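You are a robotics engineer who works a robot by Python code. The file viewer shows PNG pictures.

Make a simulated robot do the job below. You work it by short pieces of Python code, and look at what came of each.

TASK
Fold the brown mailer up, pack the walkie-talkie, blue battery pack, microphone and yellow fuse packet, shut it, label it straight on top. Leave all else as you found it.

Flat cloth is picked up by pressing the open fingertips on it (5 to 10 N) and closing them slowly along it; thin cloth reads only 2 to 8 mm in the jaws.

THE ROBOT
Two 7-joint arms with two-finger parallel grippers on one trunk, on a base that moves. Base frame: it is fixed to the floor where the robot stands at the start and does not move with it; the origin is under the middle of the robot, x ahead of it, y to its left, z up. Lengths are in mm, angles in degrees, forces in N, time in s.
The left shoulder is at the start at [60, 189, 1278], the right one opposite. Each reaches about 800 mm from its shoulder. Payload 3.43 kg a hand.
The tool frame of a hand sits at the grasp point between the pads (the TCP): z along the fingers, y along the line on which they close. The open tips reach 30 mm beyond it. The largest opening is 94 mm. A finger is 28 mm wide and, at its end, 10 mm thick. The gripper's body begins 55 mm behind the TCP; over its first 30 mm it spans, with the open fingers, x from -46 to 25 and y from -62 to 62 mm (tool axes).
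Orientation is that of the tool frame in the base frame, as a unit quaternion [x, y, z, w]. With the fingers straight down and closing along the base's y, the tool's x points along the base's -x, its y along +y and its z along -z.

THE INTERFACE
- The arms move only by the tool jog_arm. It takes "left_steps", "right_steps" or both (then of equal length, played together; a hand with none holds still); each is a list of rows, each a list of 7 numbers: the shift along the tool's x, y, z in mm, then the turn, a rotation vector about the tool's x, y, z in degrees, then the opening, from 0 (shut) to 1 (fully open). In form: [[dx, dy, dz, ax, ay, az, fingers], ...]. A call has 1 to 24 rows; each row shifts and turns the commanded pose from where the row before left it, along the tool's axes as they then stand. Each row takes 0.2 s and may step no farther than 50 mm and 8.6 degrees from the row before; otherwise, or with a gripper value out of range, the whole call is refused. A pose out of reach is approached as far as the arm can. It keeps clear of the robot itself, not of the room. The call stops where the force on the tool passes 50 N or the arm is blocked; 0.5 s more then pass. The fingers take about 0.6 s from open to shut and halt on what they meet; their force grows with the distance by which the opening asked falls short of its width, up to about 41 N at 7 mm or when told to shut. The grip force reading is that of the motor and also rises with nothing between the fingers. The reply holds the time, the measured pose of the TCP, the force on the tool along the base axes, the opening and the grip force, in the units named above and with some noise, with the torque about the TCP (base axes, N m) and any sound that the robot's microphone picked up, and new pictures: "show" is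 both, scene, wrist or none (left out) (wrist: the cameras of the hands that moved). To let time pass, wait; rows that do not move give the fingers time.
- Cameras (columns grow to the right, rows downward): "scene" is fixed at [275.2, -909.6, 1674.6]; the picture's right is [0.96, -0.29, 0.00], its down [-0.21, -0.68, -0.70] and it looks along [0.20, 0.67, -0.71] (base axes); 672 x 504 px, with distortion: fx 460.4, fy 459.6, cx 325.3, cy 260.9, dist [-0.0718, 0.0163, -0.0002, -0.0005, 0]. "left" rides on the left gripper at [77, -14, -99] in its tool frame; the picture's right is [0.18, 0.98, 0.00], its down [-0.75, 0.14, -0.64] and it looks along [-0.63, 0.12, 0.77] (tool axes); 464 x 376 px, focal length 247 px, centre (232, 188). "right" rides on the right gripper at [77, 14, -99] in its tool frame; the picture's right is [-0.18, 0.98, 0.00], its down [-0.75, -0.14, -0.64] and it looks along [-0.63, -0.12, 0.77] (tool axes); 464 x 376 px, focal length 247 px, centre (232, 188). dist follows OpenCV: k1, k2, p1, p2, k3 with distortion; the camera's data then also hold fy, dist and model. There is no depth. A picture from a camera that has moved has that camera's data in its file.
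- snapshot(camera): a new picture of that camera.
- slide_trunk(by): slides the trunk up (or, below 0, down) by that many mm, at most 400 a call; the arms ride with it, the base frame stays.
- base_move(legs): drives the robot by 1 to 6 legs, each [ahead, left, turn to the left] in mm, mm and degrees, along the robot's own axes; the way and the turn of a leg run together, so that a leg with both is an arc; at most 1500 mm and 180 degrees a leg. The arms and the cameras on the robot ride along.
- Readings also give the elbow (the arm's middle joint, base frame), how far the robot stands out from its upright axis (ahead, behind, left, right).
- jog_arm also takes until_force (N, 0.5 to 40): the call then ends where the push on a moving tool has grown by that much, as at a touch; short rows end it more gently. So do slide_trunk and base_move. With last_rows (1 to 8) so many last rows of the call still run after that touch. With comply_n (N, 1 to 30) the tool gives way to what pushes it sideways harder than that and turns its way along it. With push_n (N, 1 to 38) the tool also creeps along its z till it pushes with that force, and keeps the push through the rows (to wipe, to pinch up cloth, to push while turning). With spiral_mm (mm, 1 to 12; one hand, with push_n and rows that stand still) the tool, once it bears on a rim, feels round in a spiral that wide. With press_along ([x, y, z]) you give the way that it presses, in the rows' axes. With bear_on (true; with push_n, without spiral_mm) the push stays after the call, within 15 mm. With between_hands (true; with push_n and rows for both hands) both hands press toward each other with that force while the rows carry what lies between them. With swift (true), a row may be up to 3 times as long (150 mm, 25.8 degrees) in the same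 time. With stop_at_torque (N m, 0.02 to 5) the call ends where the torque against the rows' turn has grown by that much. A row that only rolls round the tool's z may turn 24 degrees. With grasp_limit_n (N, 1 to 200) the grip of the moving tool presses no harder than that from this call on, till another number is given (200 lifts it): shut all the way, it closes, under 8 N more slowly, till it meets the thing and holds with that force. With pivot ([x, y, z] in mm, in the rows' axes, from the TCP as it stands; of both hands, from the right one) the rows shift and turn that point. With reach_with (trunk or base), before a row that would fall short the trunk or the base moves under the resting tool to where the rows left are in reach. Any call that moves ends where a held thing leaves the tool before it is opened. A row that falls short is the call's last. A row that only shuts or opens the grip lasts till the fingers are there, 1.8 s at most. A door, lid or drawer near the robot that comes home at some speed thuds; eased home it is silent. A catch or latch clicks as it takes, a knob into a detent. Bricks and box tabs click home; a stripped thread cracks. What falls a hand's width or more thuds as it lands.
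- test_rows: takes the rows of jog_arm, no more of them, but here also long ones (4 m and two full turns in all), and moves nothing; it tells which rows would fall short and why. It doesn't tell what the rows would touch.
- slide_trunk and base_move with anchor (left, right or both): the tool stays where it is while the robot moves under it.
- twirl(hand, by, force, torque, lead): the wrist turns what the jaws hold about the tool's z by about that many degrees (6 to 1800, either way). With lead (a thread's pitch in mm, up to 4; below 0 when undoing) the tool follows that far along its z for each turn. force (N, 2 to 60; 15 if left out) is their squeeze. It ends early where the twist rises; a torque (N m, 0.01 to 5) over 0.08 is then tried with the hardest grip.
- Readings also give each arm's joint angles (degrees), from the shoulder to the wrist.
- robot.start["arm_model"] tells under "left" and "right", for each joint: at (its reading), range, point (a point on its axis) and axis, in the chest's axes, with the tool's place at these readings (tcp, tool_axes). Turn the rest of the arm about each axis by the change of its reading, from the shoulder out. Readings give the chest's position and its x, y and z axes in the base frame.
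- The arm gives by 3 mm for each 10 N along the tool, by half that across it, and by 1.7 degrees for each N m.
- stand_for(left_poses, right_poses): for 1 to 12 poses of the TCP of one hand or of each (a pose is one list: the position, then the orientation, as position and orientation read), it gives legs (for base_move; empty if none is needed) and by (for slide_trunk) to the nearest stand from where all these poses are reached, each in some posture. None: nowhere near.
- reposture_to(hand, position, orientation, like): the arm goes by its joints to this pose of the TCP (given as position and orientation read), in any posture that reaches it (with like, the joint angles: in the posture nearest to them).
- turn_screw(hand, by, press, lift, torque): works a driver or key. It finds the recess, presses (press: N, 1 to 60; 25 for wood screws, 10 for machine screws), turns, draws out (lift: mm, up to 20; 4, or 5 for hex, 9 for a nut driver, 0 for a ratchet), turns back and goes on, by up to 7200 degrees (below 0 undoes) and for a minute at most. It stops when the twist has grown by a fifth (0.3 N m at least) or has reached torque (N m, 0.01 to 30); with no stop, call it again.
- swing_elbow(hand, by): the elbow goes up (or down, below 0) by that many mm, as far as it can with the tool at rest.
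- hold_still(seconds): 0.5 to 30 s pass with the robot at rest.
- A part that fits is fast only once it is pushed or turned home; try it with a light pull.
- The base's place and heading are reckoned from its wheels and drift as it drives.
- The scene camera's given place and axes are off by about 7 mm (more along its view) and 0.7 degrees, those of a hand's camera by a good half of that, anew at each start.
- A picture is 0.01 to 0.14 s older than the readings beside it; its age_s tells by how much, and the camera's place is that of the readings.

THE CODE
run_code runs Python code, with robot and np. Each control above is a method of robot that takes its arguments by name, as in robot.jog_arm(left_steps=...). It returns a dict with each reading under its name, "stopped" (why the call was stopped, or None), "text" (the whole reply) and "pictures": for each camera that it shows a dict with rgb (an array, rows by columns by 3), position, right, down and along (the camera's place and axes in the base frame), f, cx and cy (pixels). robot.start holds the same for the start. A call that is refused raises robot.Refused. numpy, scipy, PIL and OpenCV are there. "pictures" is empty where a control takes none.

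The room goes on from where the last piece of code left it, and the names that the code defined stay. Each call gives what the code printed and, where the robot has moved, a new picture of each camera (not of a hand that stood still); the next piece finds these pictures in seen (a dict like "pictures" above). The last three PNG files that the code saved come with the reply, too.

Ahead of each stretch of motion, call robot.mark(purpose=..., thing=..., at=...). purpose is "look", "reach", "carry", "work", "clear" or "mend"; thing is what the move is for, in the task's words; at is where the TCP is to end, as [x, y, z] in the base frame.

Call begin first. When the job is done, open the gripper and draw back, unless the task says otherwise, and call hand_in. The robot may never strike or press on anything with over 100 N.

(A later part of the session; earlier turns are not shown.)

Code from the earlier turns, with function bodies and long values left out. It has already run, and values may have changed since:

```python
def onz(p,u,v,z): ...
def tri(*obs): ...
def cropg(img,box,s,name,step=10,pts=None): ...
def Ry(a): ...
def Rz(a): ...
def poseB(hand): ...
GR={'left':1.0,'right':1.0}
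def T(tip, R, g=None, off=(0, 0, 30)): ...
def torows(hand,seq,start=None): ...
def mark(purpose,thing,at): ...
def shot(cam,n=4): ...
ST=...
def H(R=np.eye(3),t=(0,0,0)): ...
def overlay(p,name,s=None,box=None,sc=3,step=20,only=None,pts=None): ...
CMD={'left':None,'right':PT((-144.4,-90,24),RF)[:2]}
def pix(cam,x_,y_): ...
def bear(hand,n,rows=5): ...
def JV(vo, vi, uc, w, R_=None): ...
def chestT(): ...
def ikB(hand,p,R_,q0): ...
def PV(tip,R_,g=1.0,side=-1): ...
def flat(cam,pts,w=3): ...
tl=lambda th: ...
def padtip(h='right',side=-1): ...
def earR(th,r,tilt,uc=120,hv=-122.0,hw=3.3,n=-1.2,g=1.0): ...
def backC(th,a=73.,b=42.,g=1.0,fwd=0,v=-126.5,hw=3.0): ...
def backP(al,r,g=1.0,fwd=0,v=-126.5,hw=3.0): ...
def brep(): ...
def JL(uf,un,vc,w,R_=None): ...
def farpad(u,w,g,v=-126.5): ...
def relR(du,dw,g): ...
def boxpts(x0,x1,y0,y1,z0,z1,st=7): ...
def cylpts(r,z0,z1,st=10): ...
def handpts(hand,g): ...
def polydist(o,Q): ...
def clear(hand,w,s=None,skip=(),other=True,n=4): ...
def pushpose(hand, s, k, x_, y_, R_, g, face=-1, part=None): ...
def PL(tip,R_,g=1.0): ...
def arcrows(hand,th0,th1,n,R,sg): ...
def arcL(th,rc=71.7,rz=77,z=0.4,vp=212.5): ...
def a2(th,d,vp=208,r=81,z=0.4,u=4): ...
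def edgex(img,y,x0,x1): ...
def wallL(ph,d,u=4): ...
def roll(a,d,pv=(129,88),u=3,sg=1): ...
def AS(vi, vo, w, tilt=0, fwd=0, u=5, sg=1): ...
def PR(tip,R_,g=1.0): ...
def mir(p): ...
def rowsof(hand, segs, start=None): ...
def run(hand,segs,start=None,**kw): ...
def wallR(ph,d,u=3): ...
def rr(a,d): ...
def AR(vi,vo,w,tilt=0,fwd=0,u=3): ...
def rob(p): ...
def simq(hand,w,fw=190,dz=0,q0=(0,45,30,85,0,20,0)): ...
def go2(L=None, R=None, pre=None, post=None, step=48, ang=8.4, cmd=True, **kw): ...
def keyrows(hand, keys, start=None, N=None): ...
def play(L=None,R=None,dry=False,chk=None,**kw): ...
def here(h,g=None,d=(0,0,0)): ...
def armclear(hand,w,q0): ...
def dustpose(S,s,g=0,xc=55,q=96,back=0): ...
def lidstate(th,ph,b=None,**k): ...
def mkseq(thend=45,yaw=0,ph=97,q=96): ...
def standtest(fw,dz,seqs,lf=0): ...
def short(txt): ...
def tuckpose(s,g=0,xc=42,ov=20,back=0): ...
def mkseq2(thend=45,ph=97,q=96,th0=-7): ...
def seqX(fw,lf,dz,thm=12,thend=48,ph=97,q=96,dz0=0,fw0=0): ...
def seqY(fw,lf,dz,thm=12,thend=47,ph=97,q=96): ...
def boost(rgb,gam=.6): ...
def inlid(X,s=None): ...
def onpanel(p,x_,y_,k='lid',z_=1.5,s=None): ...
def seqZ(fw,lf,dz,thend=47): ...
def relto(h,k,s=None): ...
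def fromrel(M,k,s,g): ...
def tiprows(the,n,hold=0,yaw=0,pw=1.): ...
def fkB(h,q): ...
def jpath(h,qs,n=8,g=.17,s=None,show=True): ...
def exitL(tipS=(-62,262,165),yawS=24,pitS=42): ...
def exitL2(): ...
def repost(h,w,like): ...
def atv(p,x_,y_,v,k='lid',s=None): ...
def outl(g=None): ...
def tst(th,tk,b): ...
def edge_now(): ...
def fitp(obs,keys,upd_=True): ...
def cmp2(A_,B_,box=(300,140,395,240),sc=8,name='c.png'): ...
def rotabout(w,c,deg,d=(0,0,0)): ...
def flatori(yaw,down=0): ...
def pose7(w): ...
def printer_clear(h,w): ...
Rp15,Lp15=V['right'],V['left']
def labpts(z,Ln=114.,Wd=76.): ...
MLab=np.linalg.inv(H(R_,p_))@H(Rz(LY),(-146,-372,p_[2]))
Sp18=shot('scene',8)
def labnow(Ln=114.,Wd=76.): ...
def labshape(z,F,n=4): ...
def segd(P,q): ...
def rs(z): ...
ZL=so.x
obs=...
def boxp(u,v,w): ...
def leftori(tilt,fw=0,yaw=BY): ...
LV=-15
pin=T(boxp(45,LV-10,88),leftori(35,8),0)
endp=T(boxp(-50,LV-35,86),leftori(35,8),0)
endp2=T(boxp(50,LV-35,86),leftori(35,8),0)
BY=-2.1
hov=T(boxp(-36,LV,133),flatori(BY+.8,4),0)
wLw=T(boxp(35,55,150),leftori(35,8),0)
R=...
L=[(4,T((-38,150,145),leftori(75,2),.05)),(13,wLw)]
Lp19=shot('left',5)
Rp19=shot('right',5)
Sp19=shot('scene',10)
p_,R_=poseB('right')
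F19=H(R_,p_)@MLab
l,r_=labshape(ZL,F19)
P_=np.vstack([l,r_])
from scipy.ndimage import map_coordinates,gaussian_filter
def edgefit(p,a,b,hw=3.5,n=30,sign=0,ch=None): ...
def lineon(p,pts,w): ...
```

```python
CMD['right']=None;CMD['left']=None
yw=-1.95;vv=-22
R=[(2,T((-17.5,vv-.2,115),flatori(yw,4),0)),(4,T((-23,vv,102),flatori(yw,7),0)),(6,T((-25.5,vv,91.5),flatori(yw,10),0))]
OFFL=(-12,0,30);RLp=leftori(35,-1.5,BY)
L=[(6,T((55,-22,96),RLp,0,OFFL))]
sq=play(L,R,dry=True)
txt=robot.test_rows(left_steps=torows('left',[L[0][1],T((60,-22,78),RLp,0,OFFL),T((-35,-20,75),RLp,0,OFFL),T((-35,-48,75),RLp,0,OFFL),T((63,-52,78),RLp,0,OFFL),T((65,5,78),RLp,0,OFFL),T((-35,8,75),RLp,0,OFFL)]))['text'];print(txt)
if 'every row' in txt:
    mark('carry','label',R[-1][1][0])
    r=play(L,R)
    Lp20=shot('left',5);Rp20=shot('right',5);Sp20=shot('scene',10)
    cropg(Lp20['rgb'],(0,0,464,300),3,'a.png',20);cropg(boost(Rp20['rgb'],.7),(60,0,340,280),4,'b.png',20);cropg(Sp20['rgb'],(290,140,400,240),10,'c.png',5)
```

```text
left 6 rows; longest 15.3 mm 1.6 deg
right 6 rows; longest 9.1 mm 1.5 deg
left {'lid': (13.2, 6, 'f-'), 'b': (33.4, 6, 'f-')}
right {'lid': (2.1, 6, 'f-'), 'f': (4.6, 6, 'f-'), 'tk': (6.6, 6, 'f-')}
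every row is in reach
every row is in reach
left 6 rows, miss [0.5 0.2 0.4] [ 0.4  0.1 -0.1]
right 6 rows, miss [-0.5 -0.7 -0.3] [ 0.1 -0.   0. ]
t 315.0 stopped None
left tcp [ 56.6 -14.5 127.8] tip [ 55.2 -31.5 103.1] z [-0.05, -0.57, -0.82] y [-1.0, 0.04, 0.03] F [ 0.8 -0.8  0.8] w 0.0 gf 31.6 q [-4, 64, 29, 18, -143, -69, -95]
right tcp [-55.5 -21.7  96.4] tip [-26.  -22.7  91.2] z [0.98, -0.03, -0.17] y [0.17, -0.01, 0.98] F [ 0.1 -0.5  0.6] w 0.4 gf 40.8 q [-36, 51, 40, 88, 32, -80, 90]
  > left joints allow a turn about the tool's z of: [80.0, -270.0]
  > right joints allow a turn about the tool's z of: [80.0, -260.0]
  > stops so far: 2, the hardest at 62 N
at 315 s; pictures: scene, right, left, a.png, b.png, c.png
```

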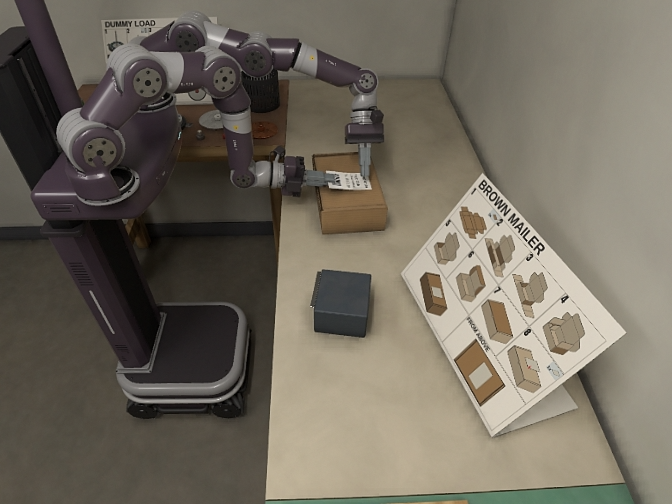

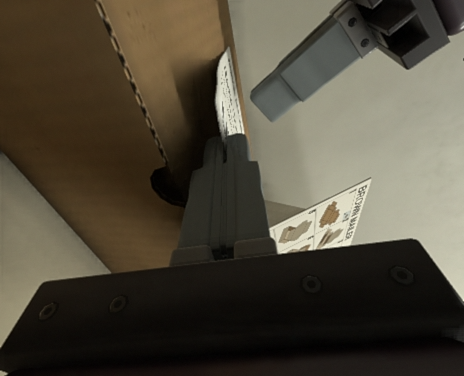

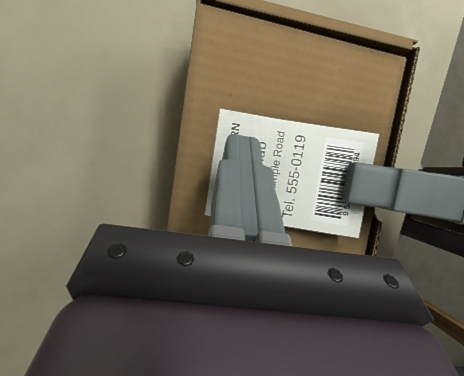

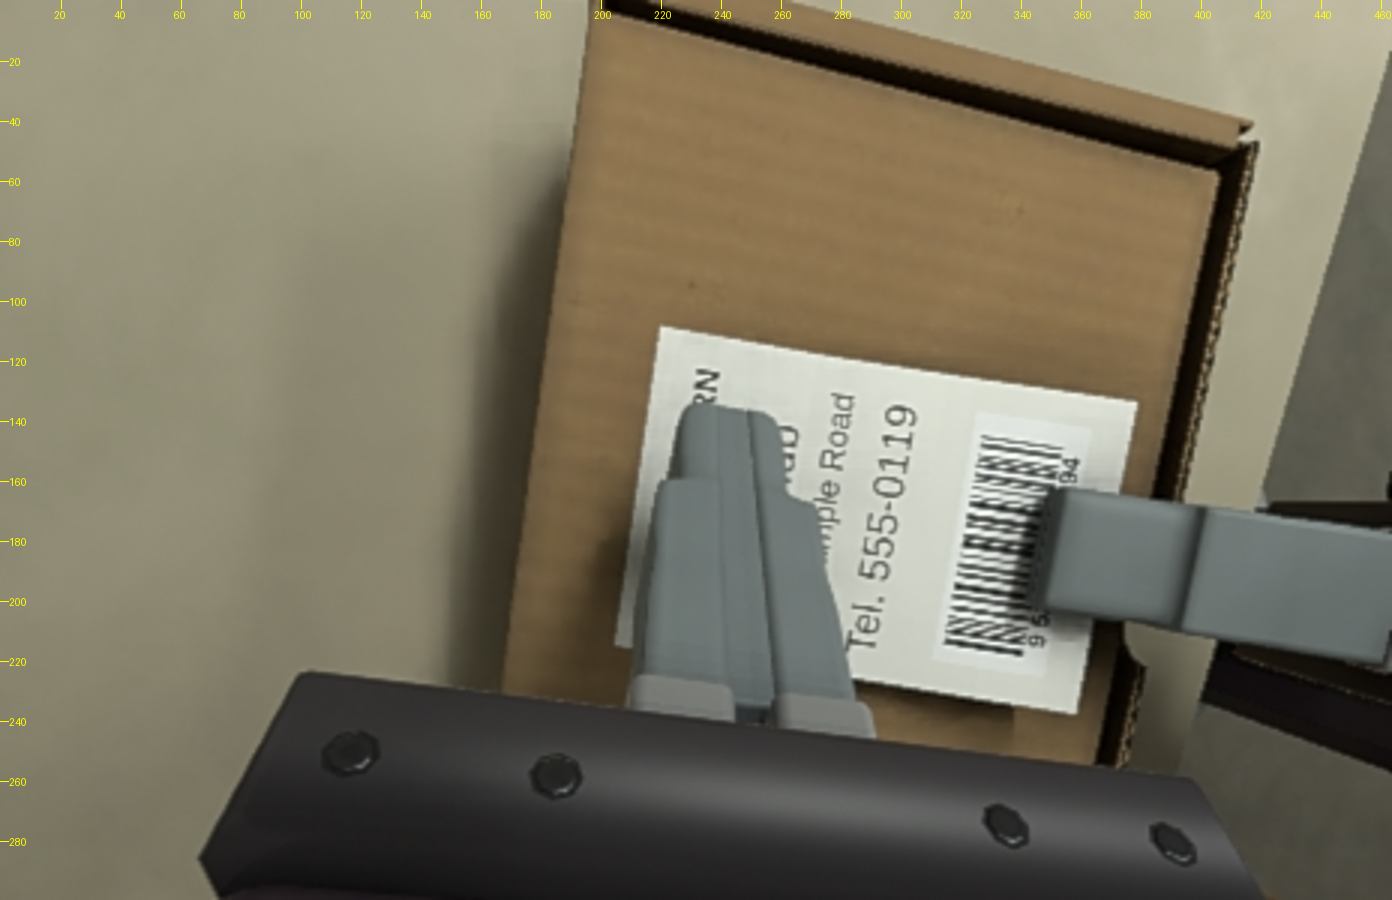

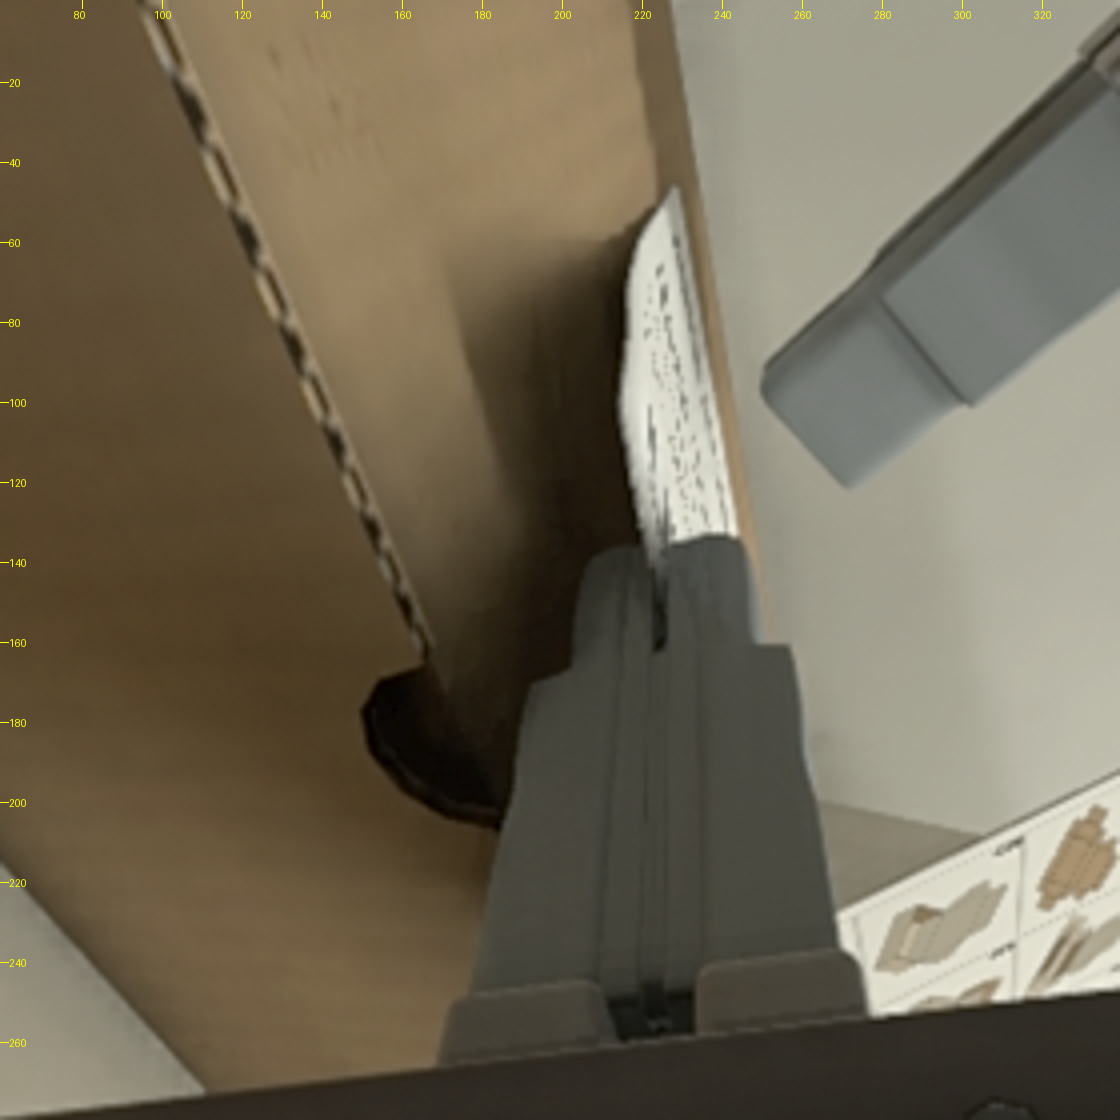

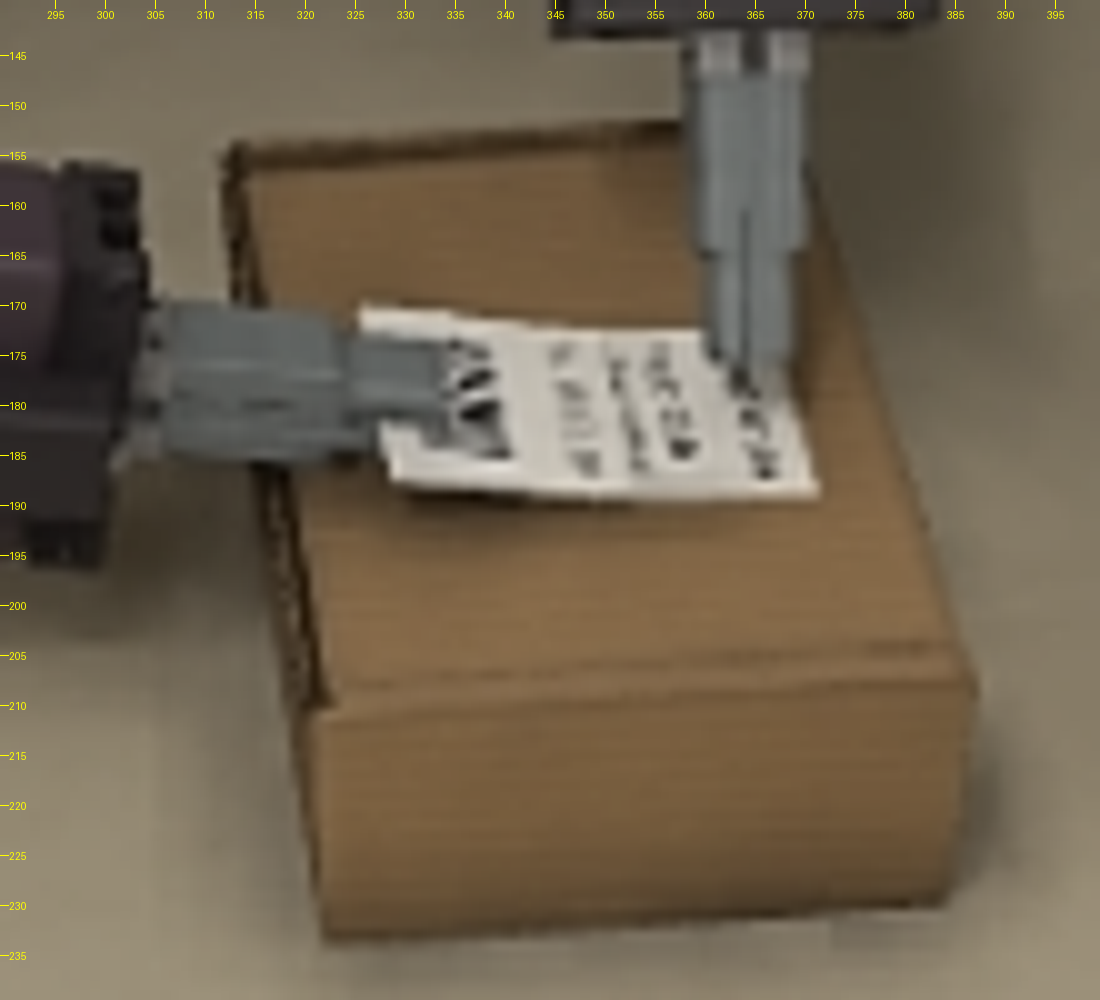

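```python
print('label far',lineon(Lp20,edgefit(Lp20,(219.3,108),(204.3,215),2.5),81.5))
print('label right',lineon(Lp20,edgefit(Lp20,(219.3,108),(270,116.7)),81.3))
print('label near',lineon(Lp20,np.vstack([edgefit(Lp20,(378.3,133.3),(373.5,160),2.5,10),edgefit(Lp20,(363.5,210),(358,237.5),2.5,10)]),94))
print('box back',lineon(Lp20,edgefit(Lp20,(195.5,2),(166.5,228),4,ch=(1,-1,0)),81.5))
print('lid front',lineon(Lp20,edgefit(Lp20,(406,57),(384,163),2.5),77.5))
print('front wall outer top',lineon(Lp20,edgefit(Lp20,(418.5,48),(394,165),2,ch=(0,0,1)),80.2))
print('right wall outer',lineon(Lp20,edgefit(Lp20,(265,1),(416,40.5),2.5),82.3))
for nm,a,w_ in [('side wall front end',(416.7,41),82.3),('lid corner',(406,57),77.5),('lab fr',(219.3,108),81.5),('lab fl',(204.3,215),81.5),('lab nr',(378.3,133.3),94)]:
    X=onz(Lp20,*a,w_);print(nm,X,np.round((X-boxp(0,0,0))@Rz(ST['yaw']),1))
```

```text
label far (array([ 69.8, -24.7]), np.float64(-1.91), 0.09)
label right (array([ 50.8, -61.4]), np.float64(-1.61), 0.09)
label near (array([-42.7, -20.8]), np.float64(-1.63), 0.11)
box back (array([ 93.7, -49.7]), np.float64(-2.16), 0.15)
lid front (array([-66.5, -81.6]), np.float64(-2.41), 0.08)
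front wall outer top (array([-73.7, -83.7]), np.float64(-2.16), 0.27)
right wall outer (array([  -9.6, -133.5]), np.float64(-2.07), 0.07)
side wall front end [ -70.3 -130.5   82.3] [ -79.3 -126.5   82.3]
lid corner [ -67.9 -120.6   77.5] [ -77.3 -116.5   77.5]
lab fr [ 68.8 -61.9  81.5] [ 57.2 -52.8  81.5]
lab fl [71.1 13.6 81.5] [56.7 22.6 81.5]
lab nr [-43.4 -58.2  94. ] [-55.1 -53.3  94. ]
at 315 s; pictures: none, as the robot has not moved
```

```python
L=[(2,T((56,-22,84),RLp,0,OFFL)),(4,T((56,-22,78),RLp,0,OFFL))]
mark('work','label',L[-1][1][0])
r=play(L=L)
p_,R_=poseB('left');print(p_+R_@np.array(OFFL))
```

```text
left 4 rows, miss [-1.4  1.1  4.8] [ 0.  -0.1 -0.1]
t 316.1 stopped None
left tcp [ 55.7 -13.5 114.2] tip [ 54.4 -30.7  89.6] z [-0.04, -0.57, -0.82] y [-1.0, 0.04, 0.02] F [-4.3 -2.  11.9] w 0.0 gf 31.7 q [-4, 67, 28, 17, -142, -68, -96]
right tcp [-55.4 -19.9  96.6] tip [-25.9 -20.9  91.5] z [0.98, -0.03, -0.17] y [0.17, -0.01, 0.99] F [ 4.8  1.  -1.8] w 0.4 gf 40.7 q [-36, 52, 40, 88, 32, -80, 90]
  > left joints allow a turn about the tool's z of: [80.0, -270.0]
  > stops so far: 2, the hardest at 62 N
[ 54.6 -20.8  82.7]
at 316 s; pictures: scene, left
```

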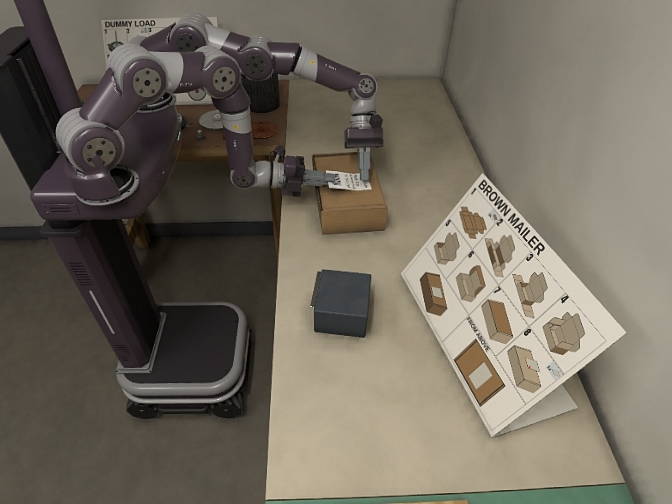

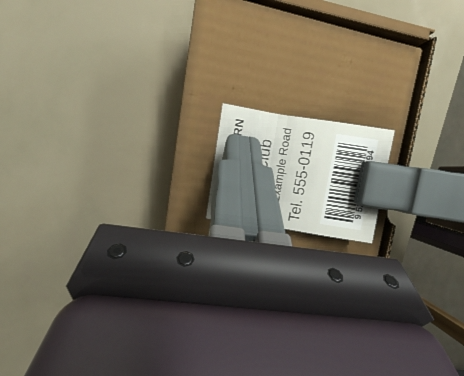

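```python
hr=here('right');GR['right']=.08
def shifted(w,d,g): return (w[0]+np.array(d,float),w[1],g)
R=[(1,shifted(hr,(0.5,0,3),.08)),(2,shifted(hr,(0.5,0,3.5),.08)),(4,shifted(hr,(-24,1,5),.08)),(6,shifted(hr,(-70,-15,16),.15)),(9,T((-150,-120,140),flatori(-2,14),.4))]
sq=play(R=R,dry=True)
mark('clear','label',R[-1][1][0])
r=play(R=R)
Lp21=shot('left',5);Rp21=shot('right',5);Sp21=shot('scene',10)
cropg(Lp21['rgb'],(0,0,464,300),3,'a.png',20);cropg(boost(Rp21['rgb'],.7),(0,0,464,300),3,'b.png',20);cropg(Sp21['rgb'],(290,140,400,240),10,'c.png',5)
```

```text
right 9 rows; longest 42.2 mm 1.3 deg
right {'lid': (1.4, 1, 'f-'), 'f': (3.5, 3, 'f-'), 'tk': (5.6, 3, 'f-'), 'sR': (90.8, 9, 'f-')}
every row is in reach
right 9 rows, miss [-0.3 -1.4 -2. ] [ 0.4 -0.1  0.1]
t 318.8 stopped None
left tcp [ 57.  -12.3 113.5] tip [ 55.7 -29.4  88.9] z [-0.04, -0.57, -0.82] y [-1.0, 0.04, 0.02] F [-2.3 -0.3 12.7] w 0.0 gf 31.9 q [-4, 68, 28, 17, -142, -68, -96]
right tcp [-179.4 -120.4  145.3] tip [-150.3 -121.3  138.1] z [0.97, -0.03, -0.24] y [0.24, -0.01, 0.97] F [-0.3  0.2 -0.4] w 37.5 gf 0.1 q [-27, 30, 55, 117, 21, -97, 99]
  > right joints allow a turn about the tool's z of: [70.0, -270.0]
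  > stops so far: 2, the hardest at 62 N
at 319 s; pictures: scene, right, a.png, b.png, c.png
```

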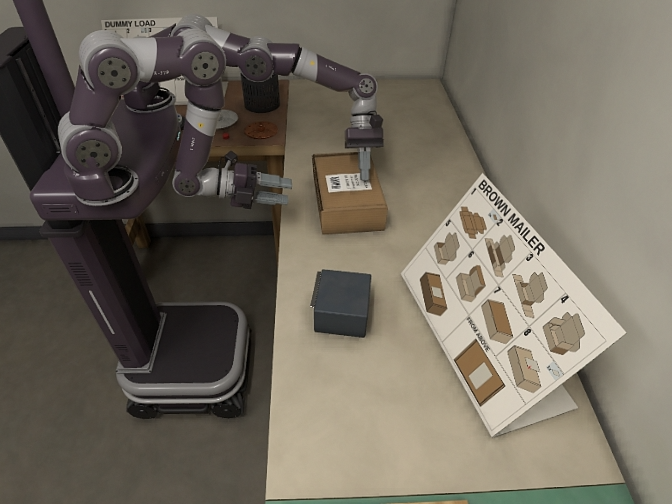

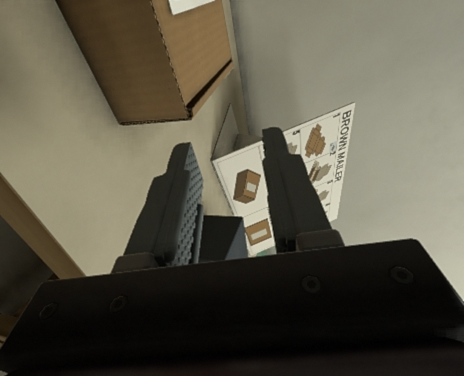

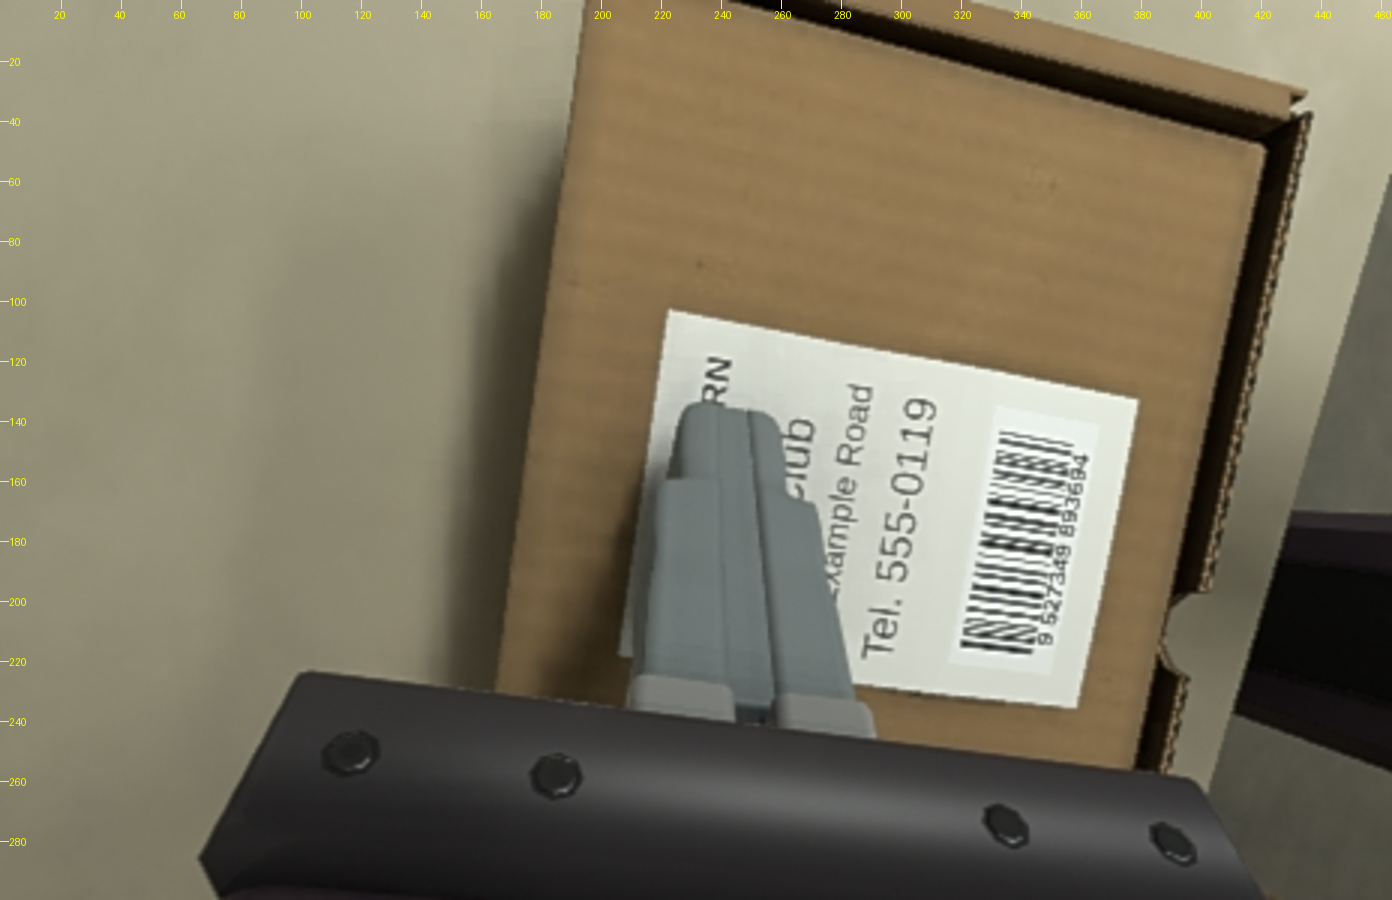

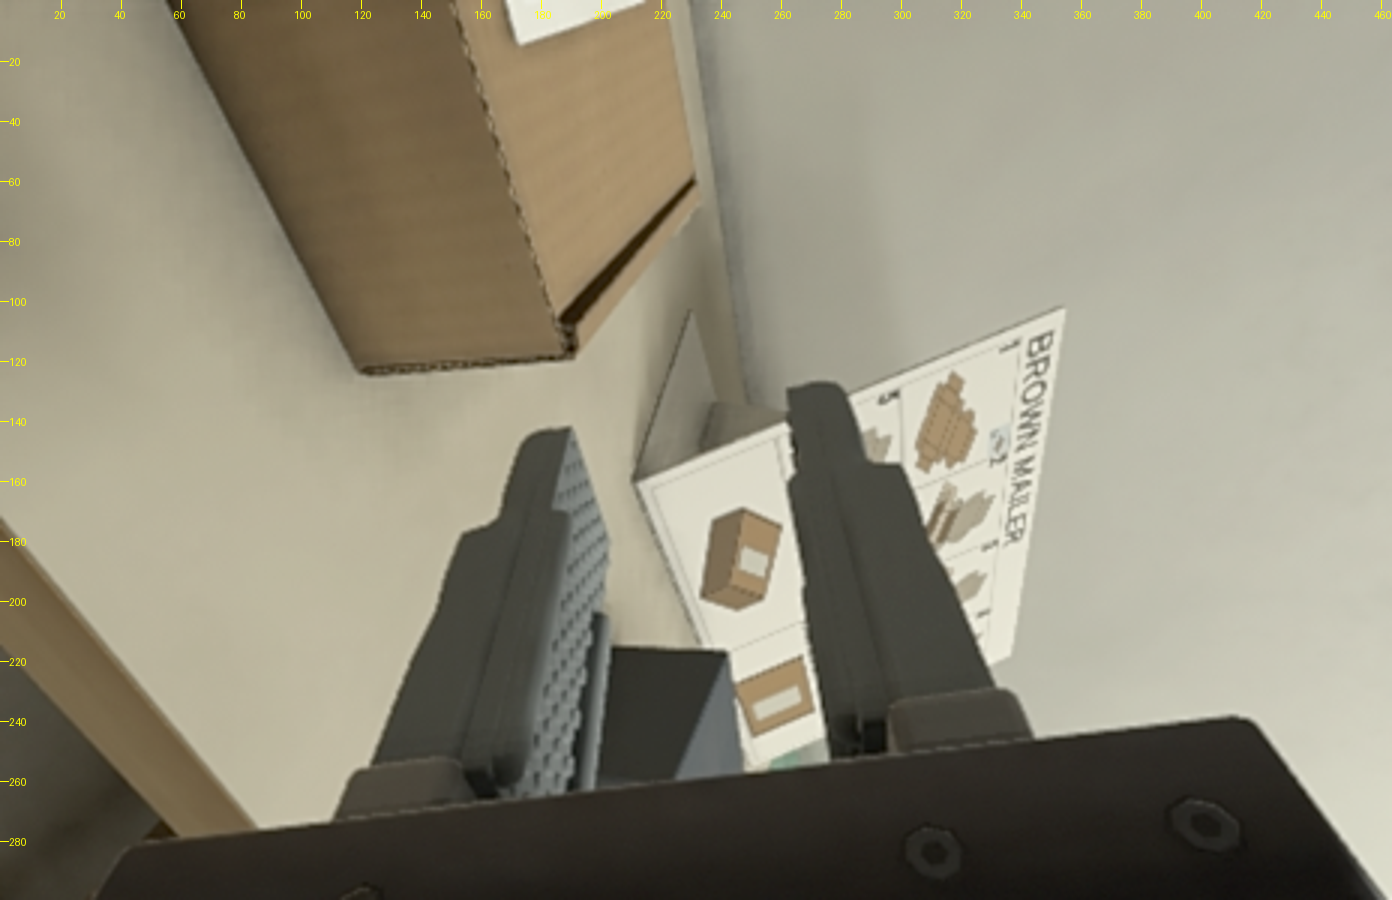

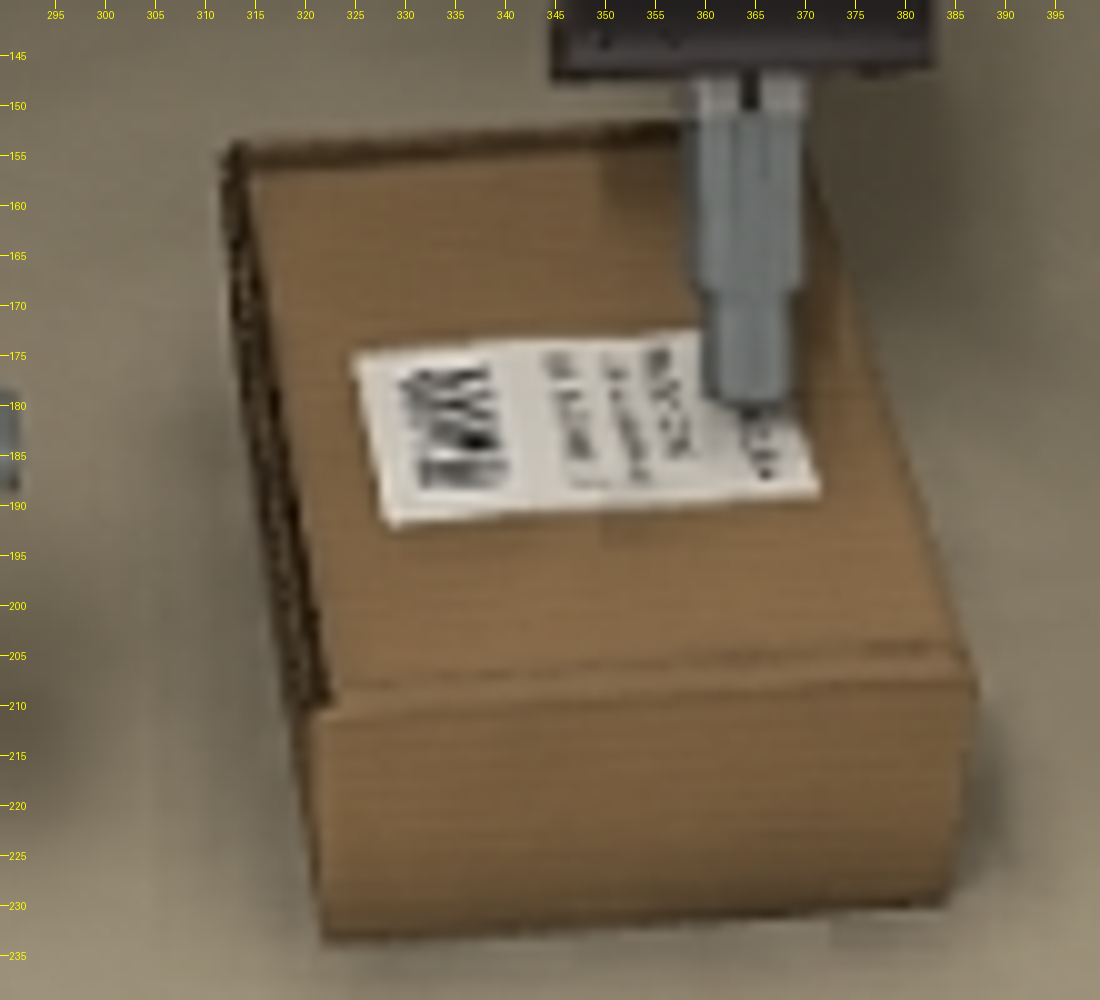

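```python
def lp(bu,bv,dw=0):
    P=boxp(bu,bv,0);P[2]=79.6+(bu-43)*.028+dw;return T(P,RLp,0,OFFL)
L=[(2,lp(30,-14)),(7,lp(-46,-14))]
mark('work','label',L[-1][1][0])
r=play(L=L)
Lp22=shot('left',5);Sp22=shot('scene',10)
cropg(Lp22['rgb'],(0,0,464,300),3,'a.png',20);cmp2(Sp21,Sp22)
```

```text
left 7 rows, miss [2.2 3.3 4.2] [ 0.1 -0.6  0.2]
t 320.7 stopped None
left tcp [-29.6  -8.7 112.8] tip [-30.5 -25.8  88.2] z [-0.03, -0.57, -0.82] y [-1.0, 0.03, 0.02] F [ 3.   0.6 11.3] w 0.0 gf 31.4 q [-5, 35, 60, 35, -136, -54, -108]
right tcp [-177.7 -120.3  145. ] tip [-148.5 -121.2  137.8] z [0.97, -0.03, -0.24] y [0.24, -0.01, 0.97] F [ 0.1  0.1 -0.7] w 37.5 gf 0.2 q [-27, 30, 55, 117, 21, -97, 99]
  > left joints allow a turn about the tool's z of: [70.0, -290.0]
  > stops so far: 2, the hardest at 62 N
at 321 s; pictures: scene, left, a.png, c.png
```

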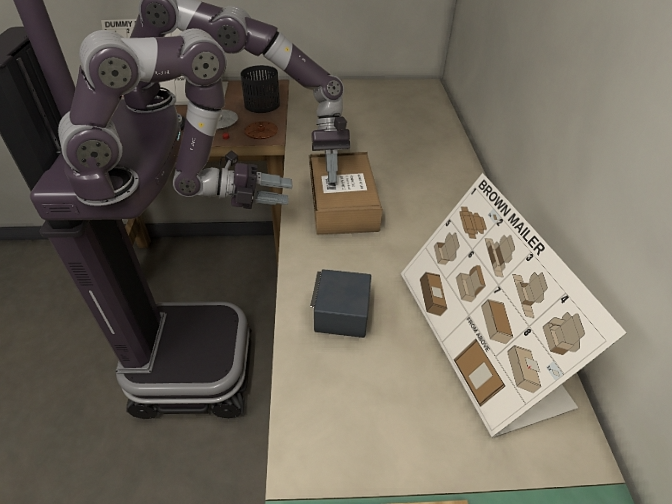

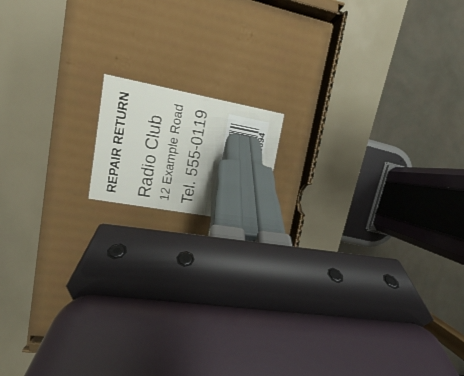

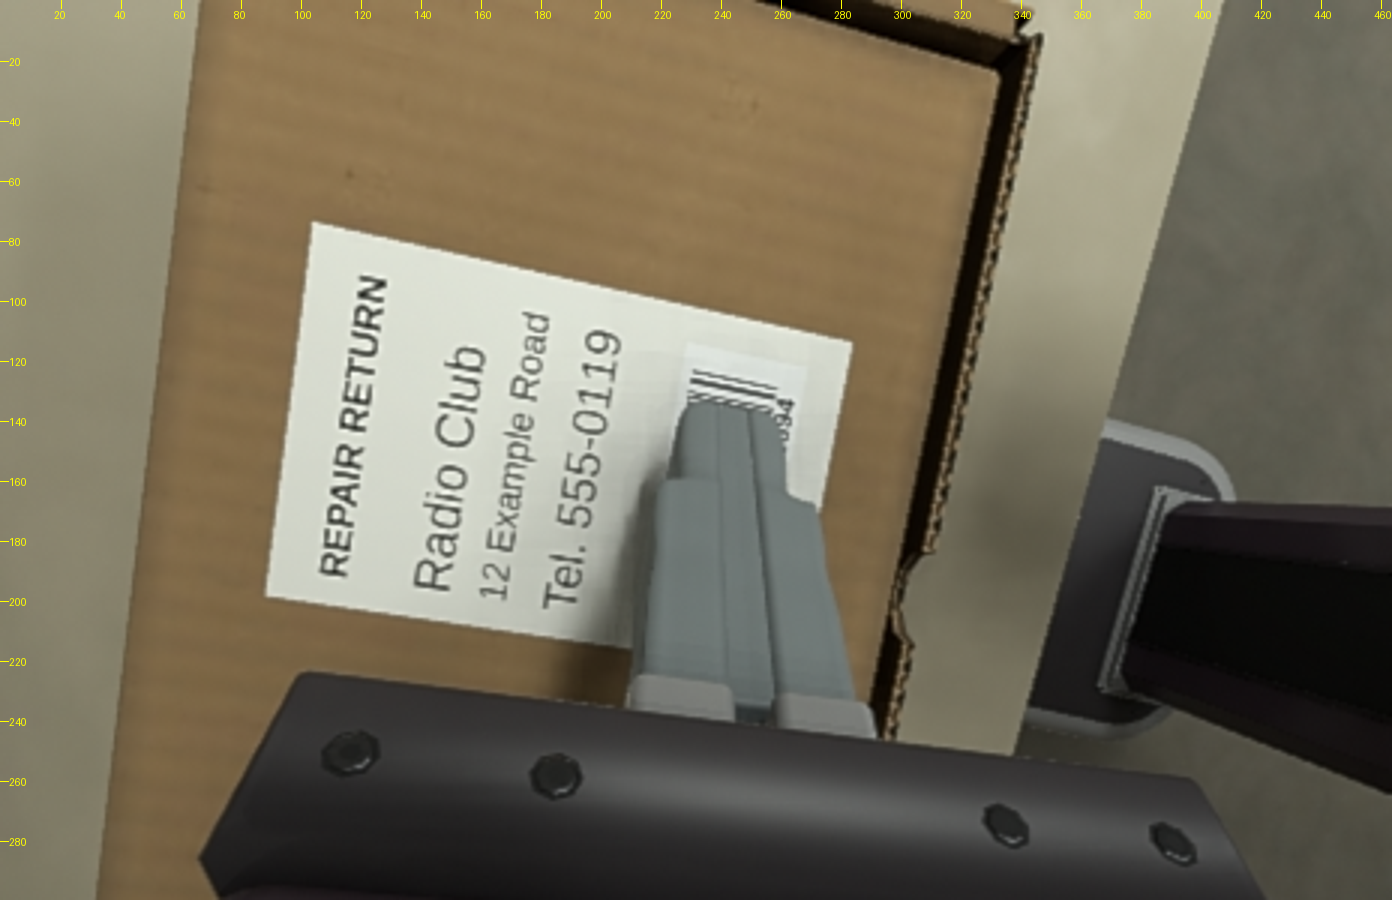

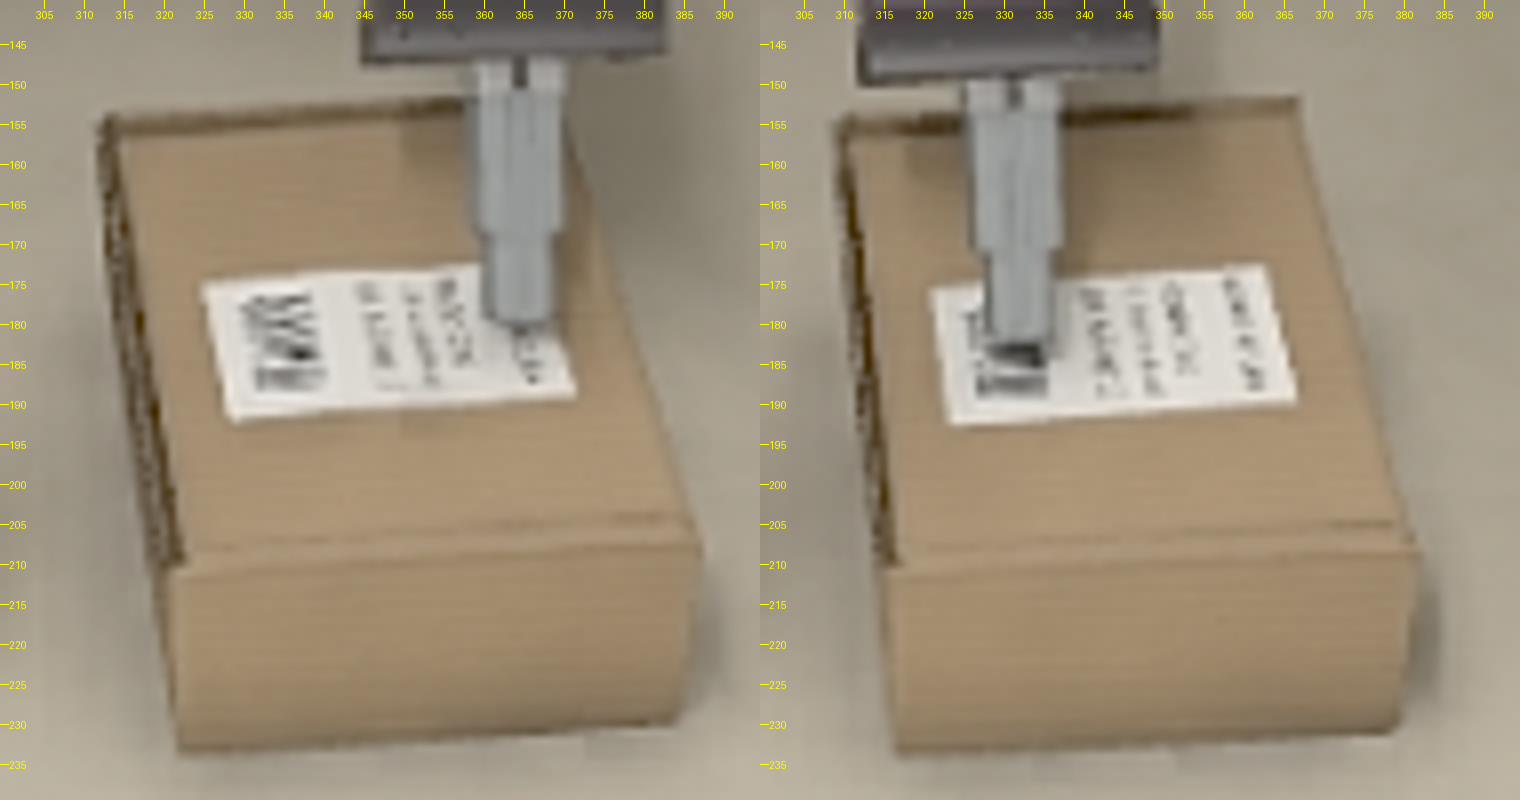

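```python
fr,fl,nr=onz(Lp22,103.3,73.2,81),onz(Lp22,87.7,198.3,81),onz(Lp22,283,113.3,78.5);print(fr,fl,nr)
eu=(fr-nr)*[1,1,0];eu/=np.linalg.norm(eu);ev=np.array([-eu[1],eu[0],0]);cen=(fl+nr)/2;print(cen,np.degrees(np.arctan2(eu[1],eu[0])))
def lq(a,b,dw=0):
    P=cen+a*eu+(b-2)*ev;P[2]=79.8+a*.011+dw;return T(P,RLp,0,OFFL)
L=[(1,lq(-37,-3)),(3,lq(-45,-26)),(8,lq(45,-27)),(11,lq(46,27)),(16,lq(-45,27))]
sq=play(L=L,dry=True,chk={'skip':('lid',)})
txt=robot.test_rows(left_steps=keyrows('left',L,N=16)[0])['text']
if 'every row' in txt:
    mark('work','label',L[-1][1][0])
    r=play(L=L)
    Lp23=shot('left',5);Sp23=shot('scene',10)
    cropg(Lp23['rgb'],(0,0,464,300),3,'a.png',20);cmp2(Sp22,Sp23)
```

```text
[ 53.9 -64.3  81. ] [57.9 11.1 81. ] [-58.5 -57.7  78.5]
[ -0.3 -23.3  79.8] -3.362330352699333
left 16 rows; longest 28.9 mm 0.0 deg
left {'tk': (10.9, 3, 'f+'), 'f': (11.8, 3, 'f+'), 'b': (36.6, 10, 'f-'), 'dR': (49.4, 6, 'f-'), 'iR': (52.9, 6, 'f+'), 'dL': (56.8, 14, 'body')}
every row is in reach
left 16 rows, miss [-2.2 -0.6 -0.1] [ 0.3 -0.3  0. ]
t 324.3 stopped None
left tcp [-44.8  11.1 110.7] tip [-46.  -6.  86.] z [-0.04, -0.57, -0.82] y [-1.0, 0.04, 0.02] F [-0.7  0.4  5.2] w 0.0 gf 31.4 q [-3, 29, 65, 36, -136, -54, -111]
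right tcp [-177.9 -120.2  145.2] tip [-148.7 -121.1  138.1] z [0.97, -0.03, -0.24] y [0.24, -0.01, 0.97] F [-0.9  0.6 -0.1] w 37.5 gf 0.1 q [-27, 30, 54, 118, 21, -98, 99]
  > left joints allow a turn about the tool's z of: [70.0, -290.0]
  > stops so far: 2, the hardest at 62 N
at 324 s; pictures: scene, left, a.png, c.png
```

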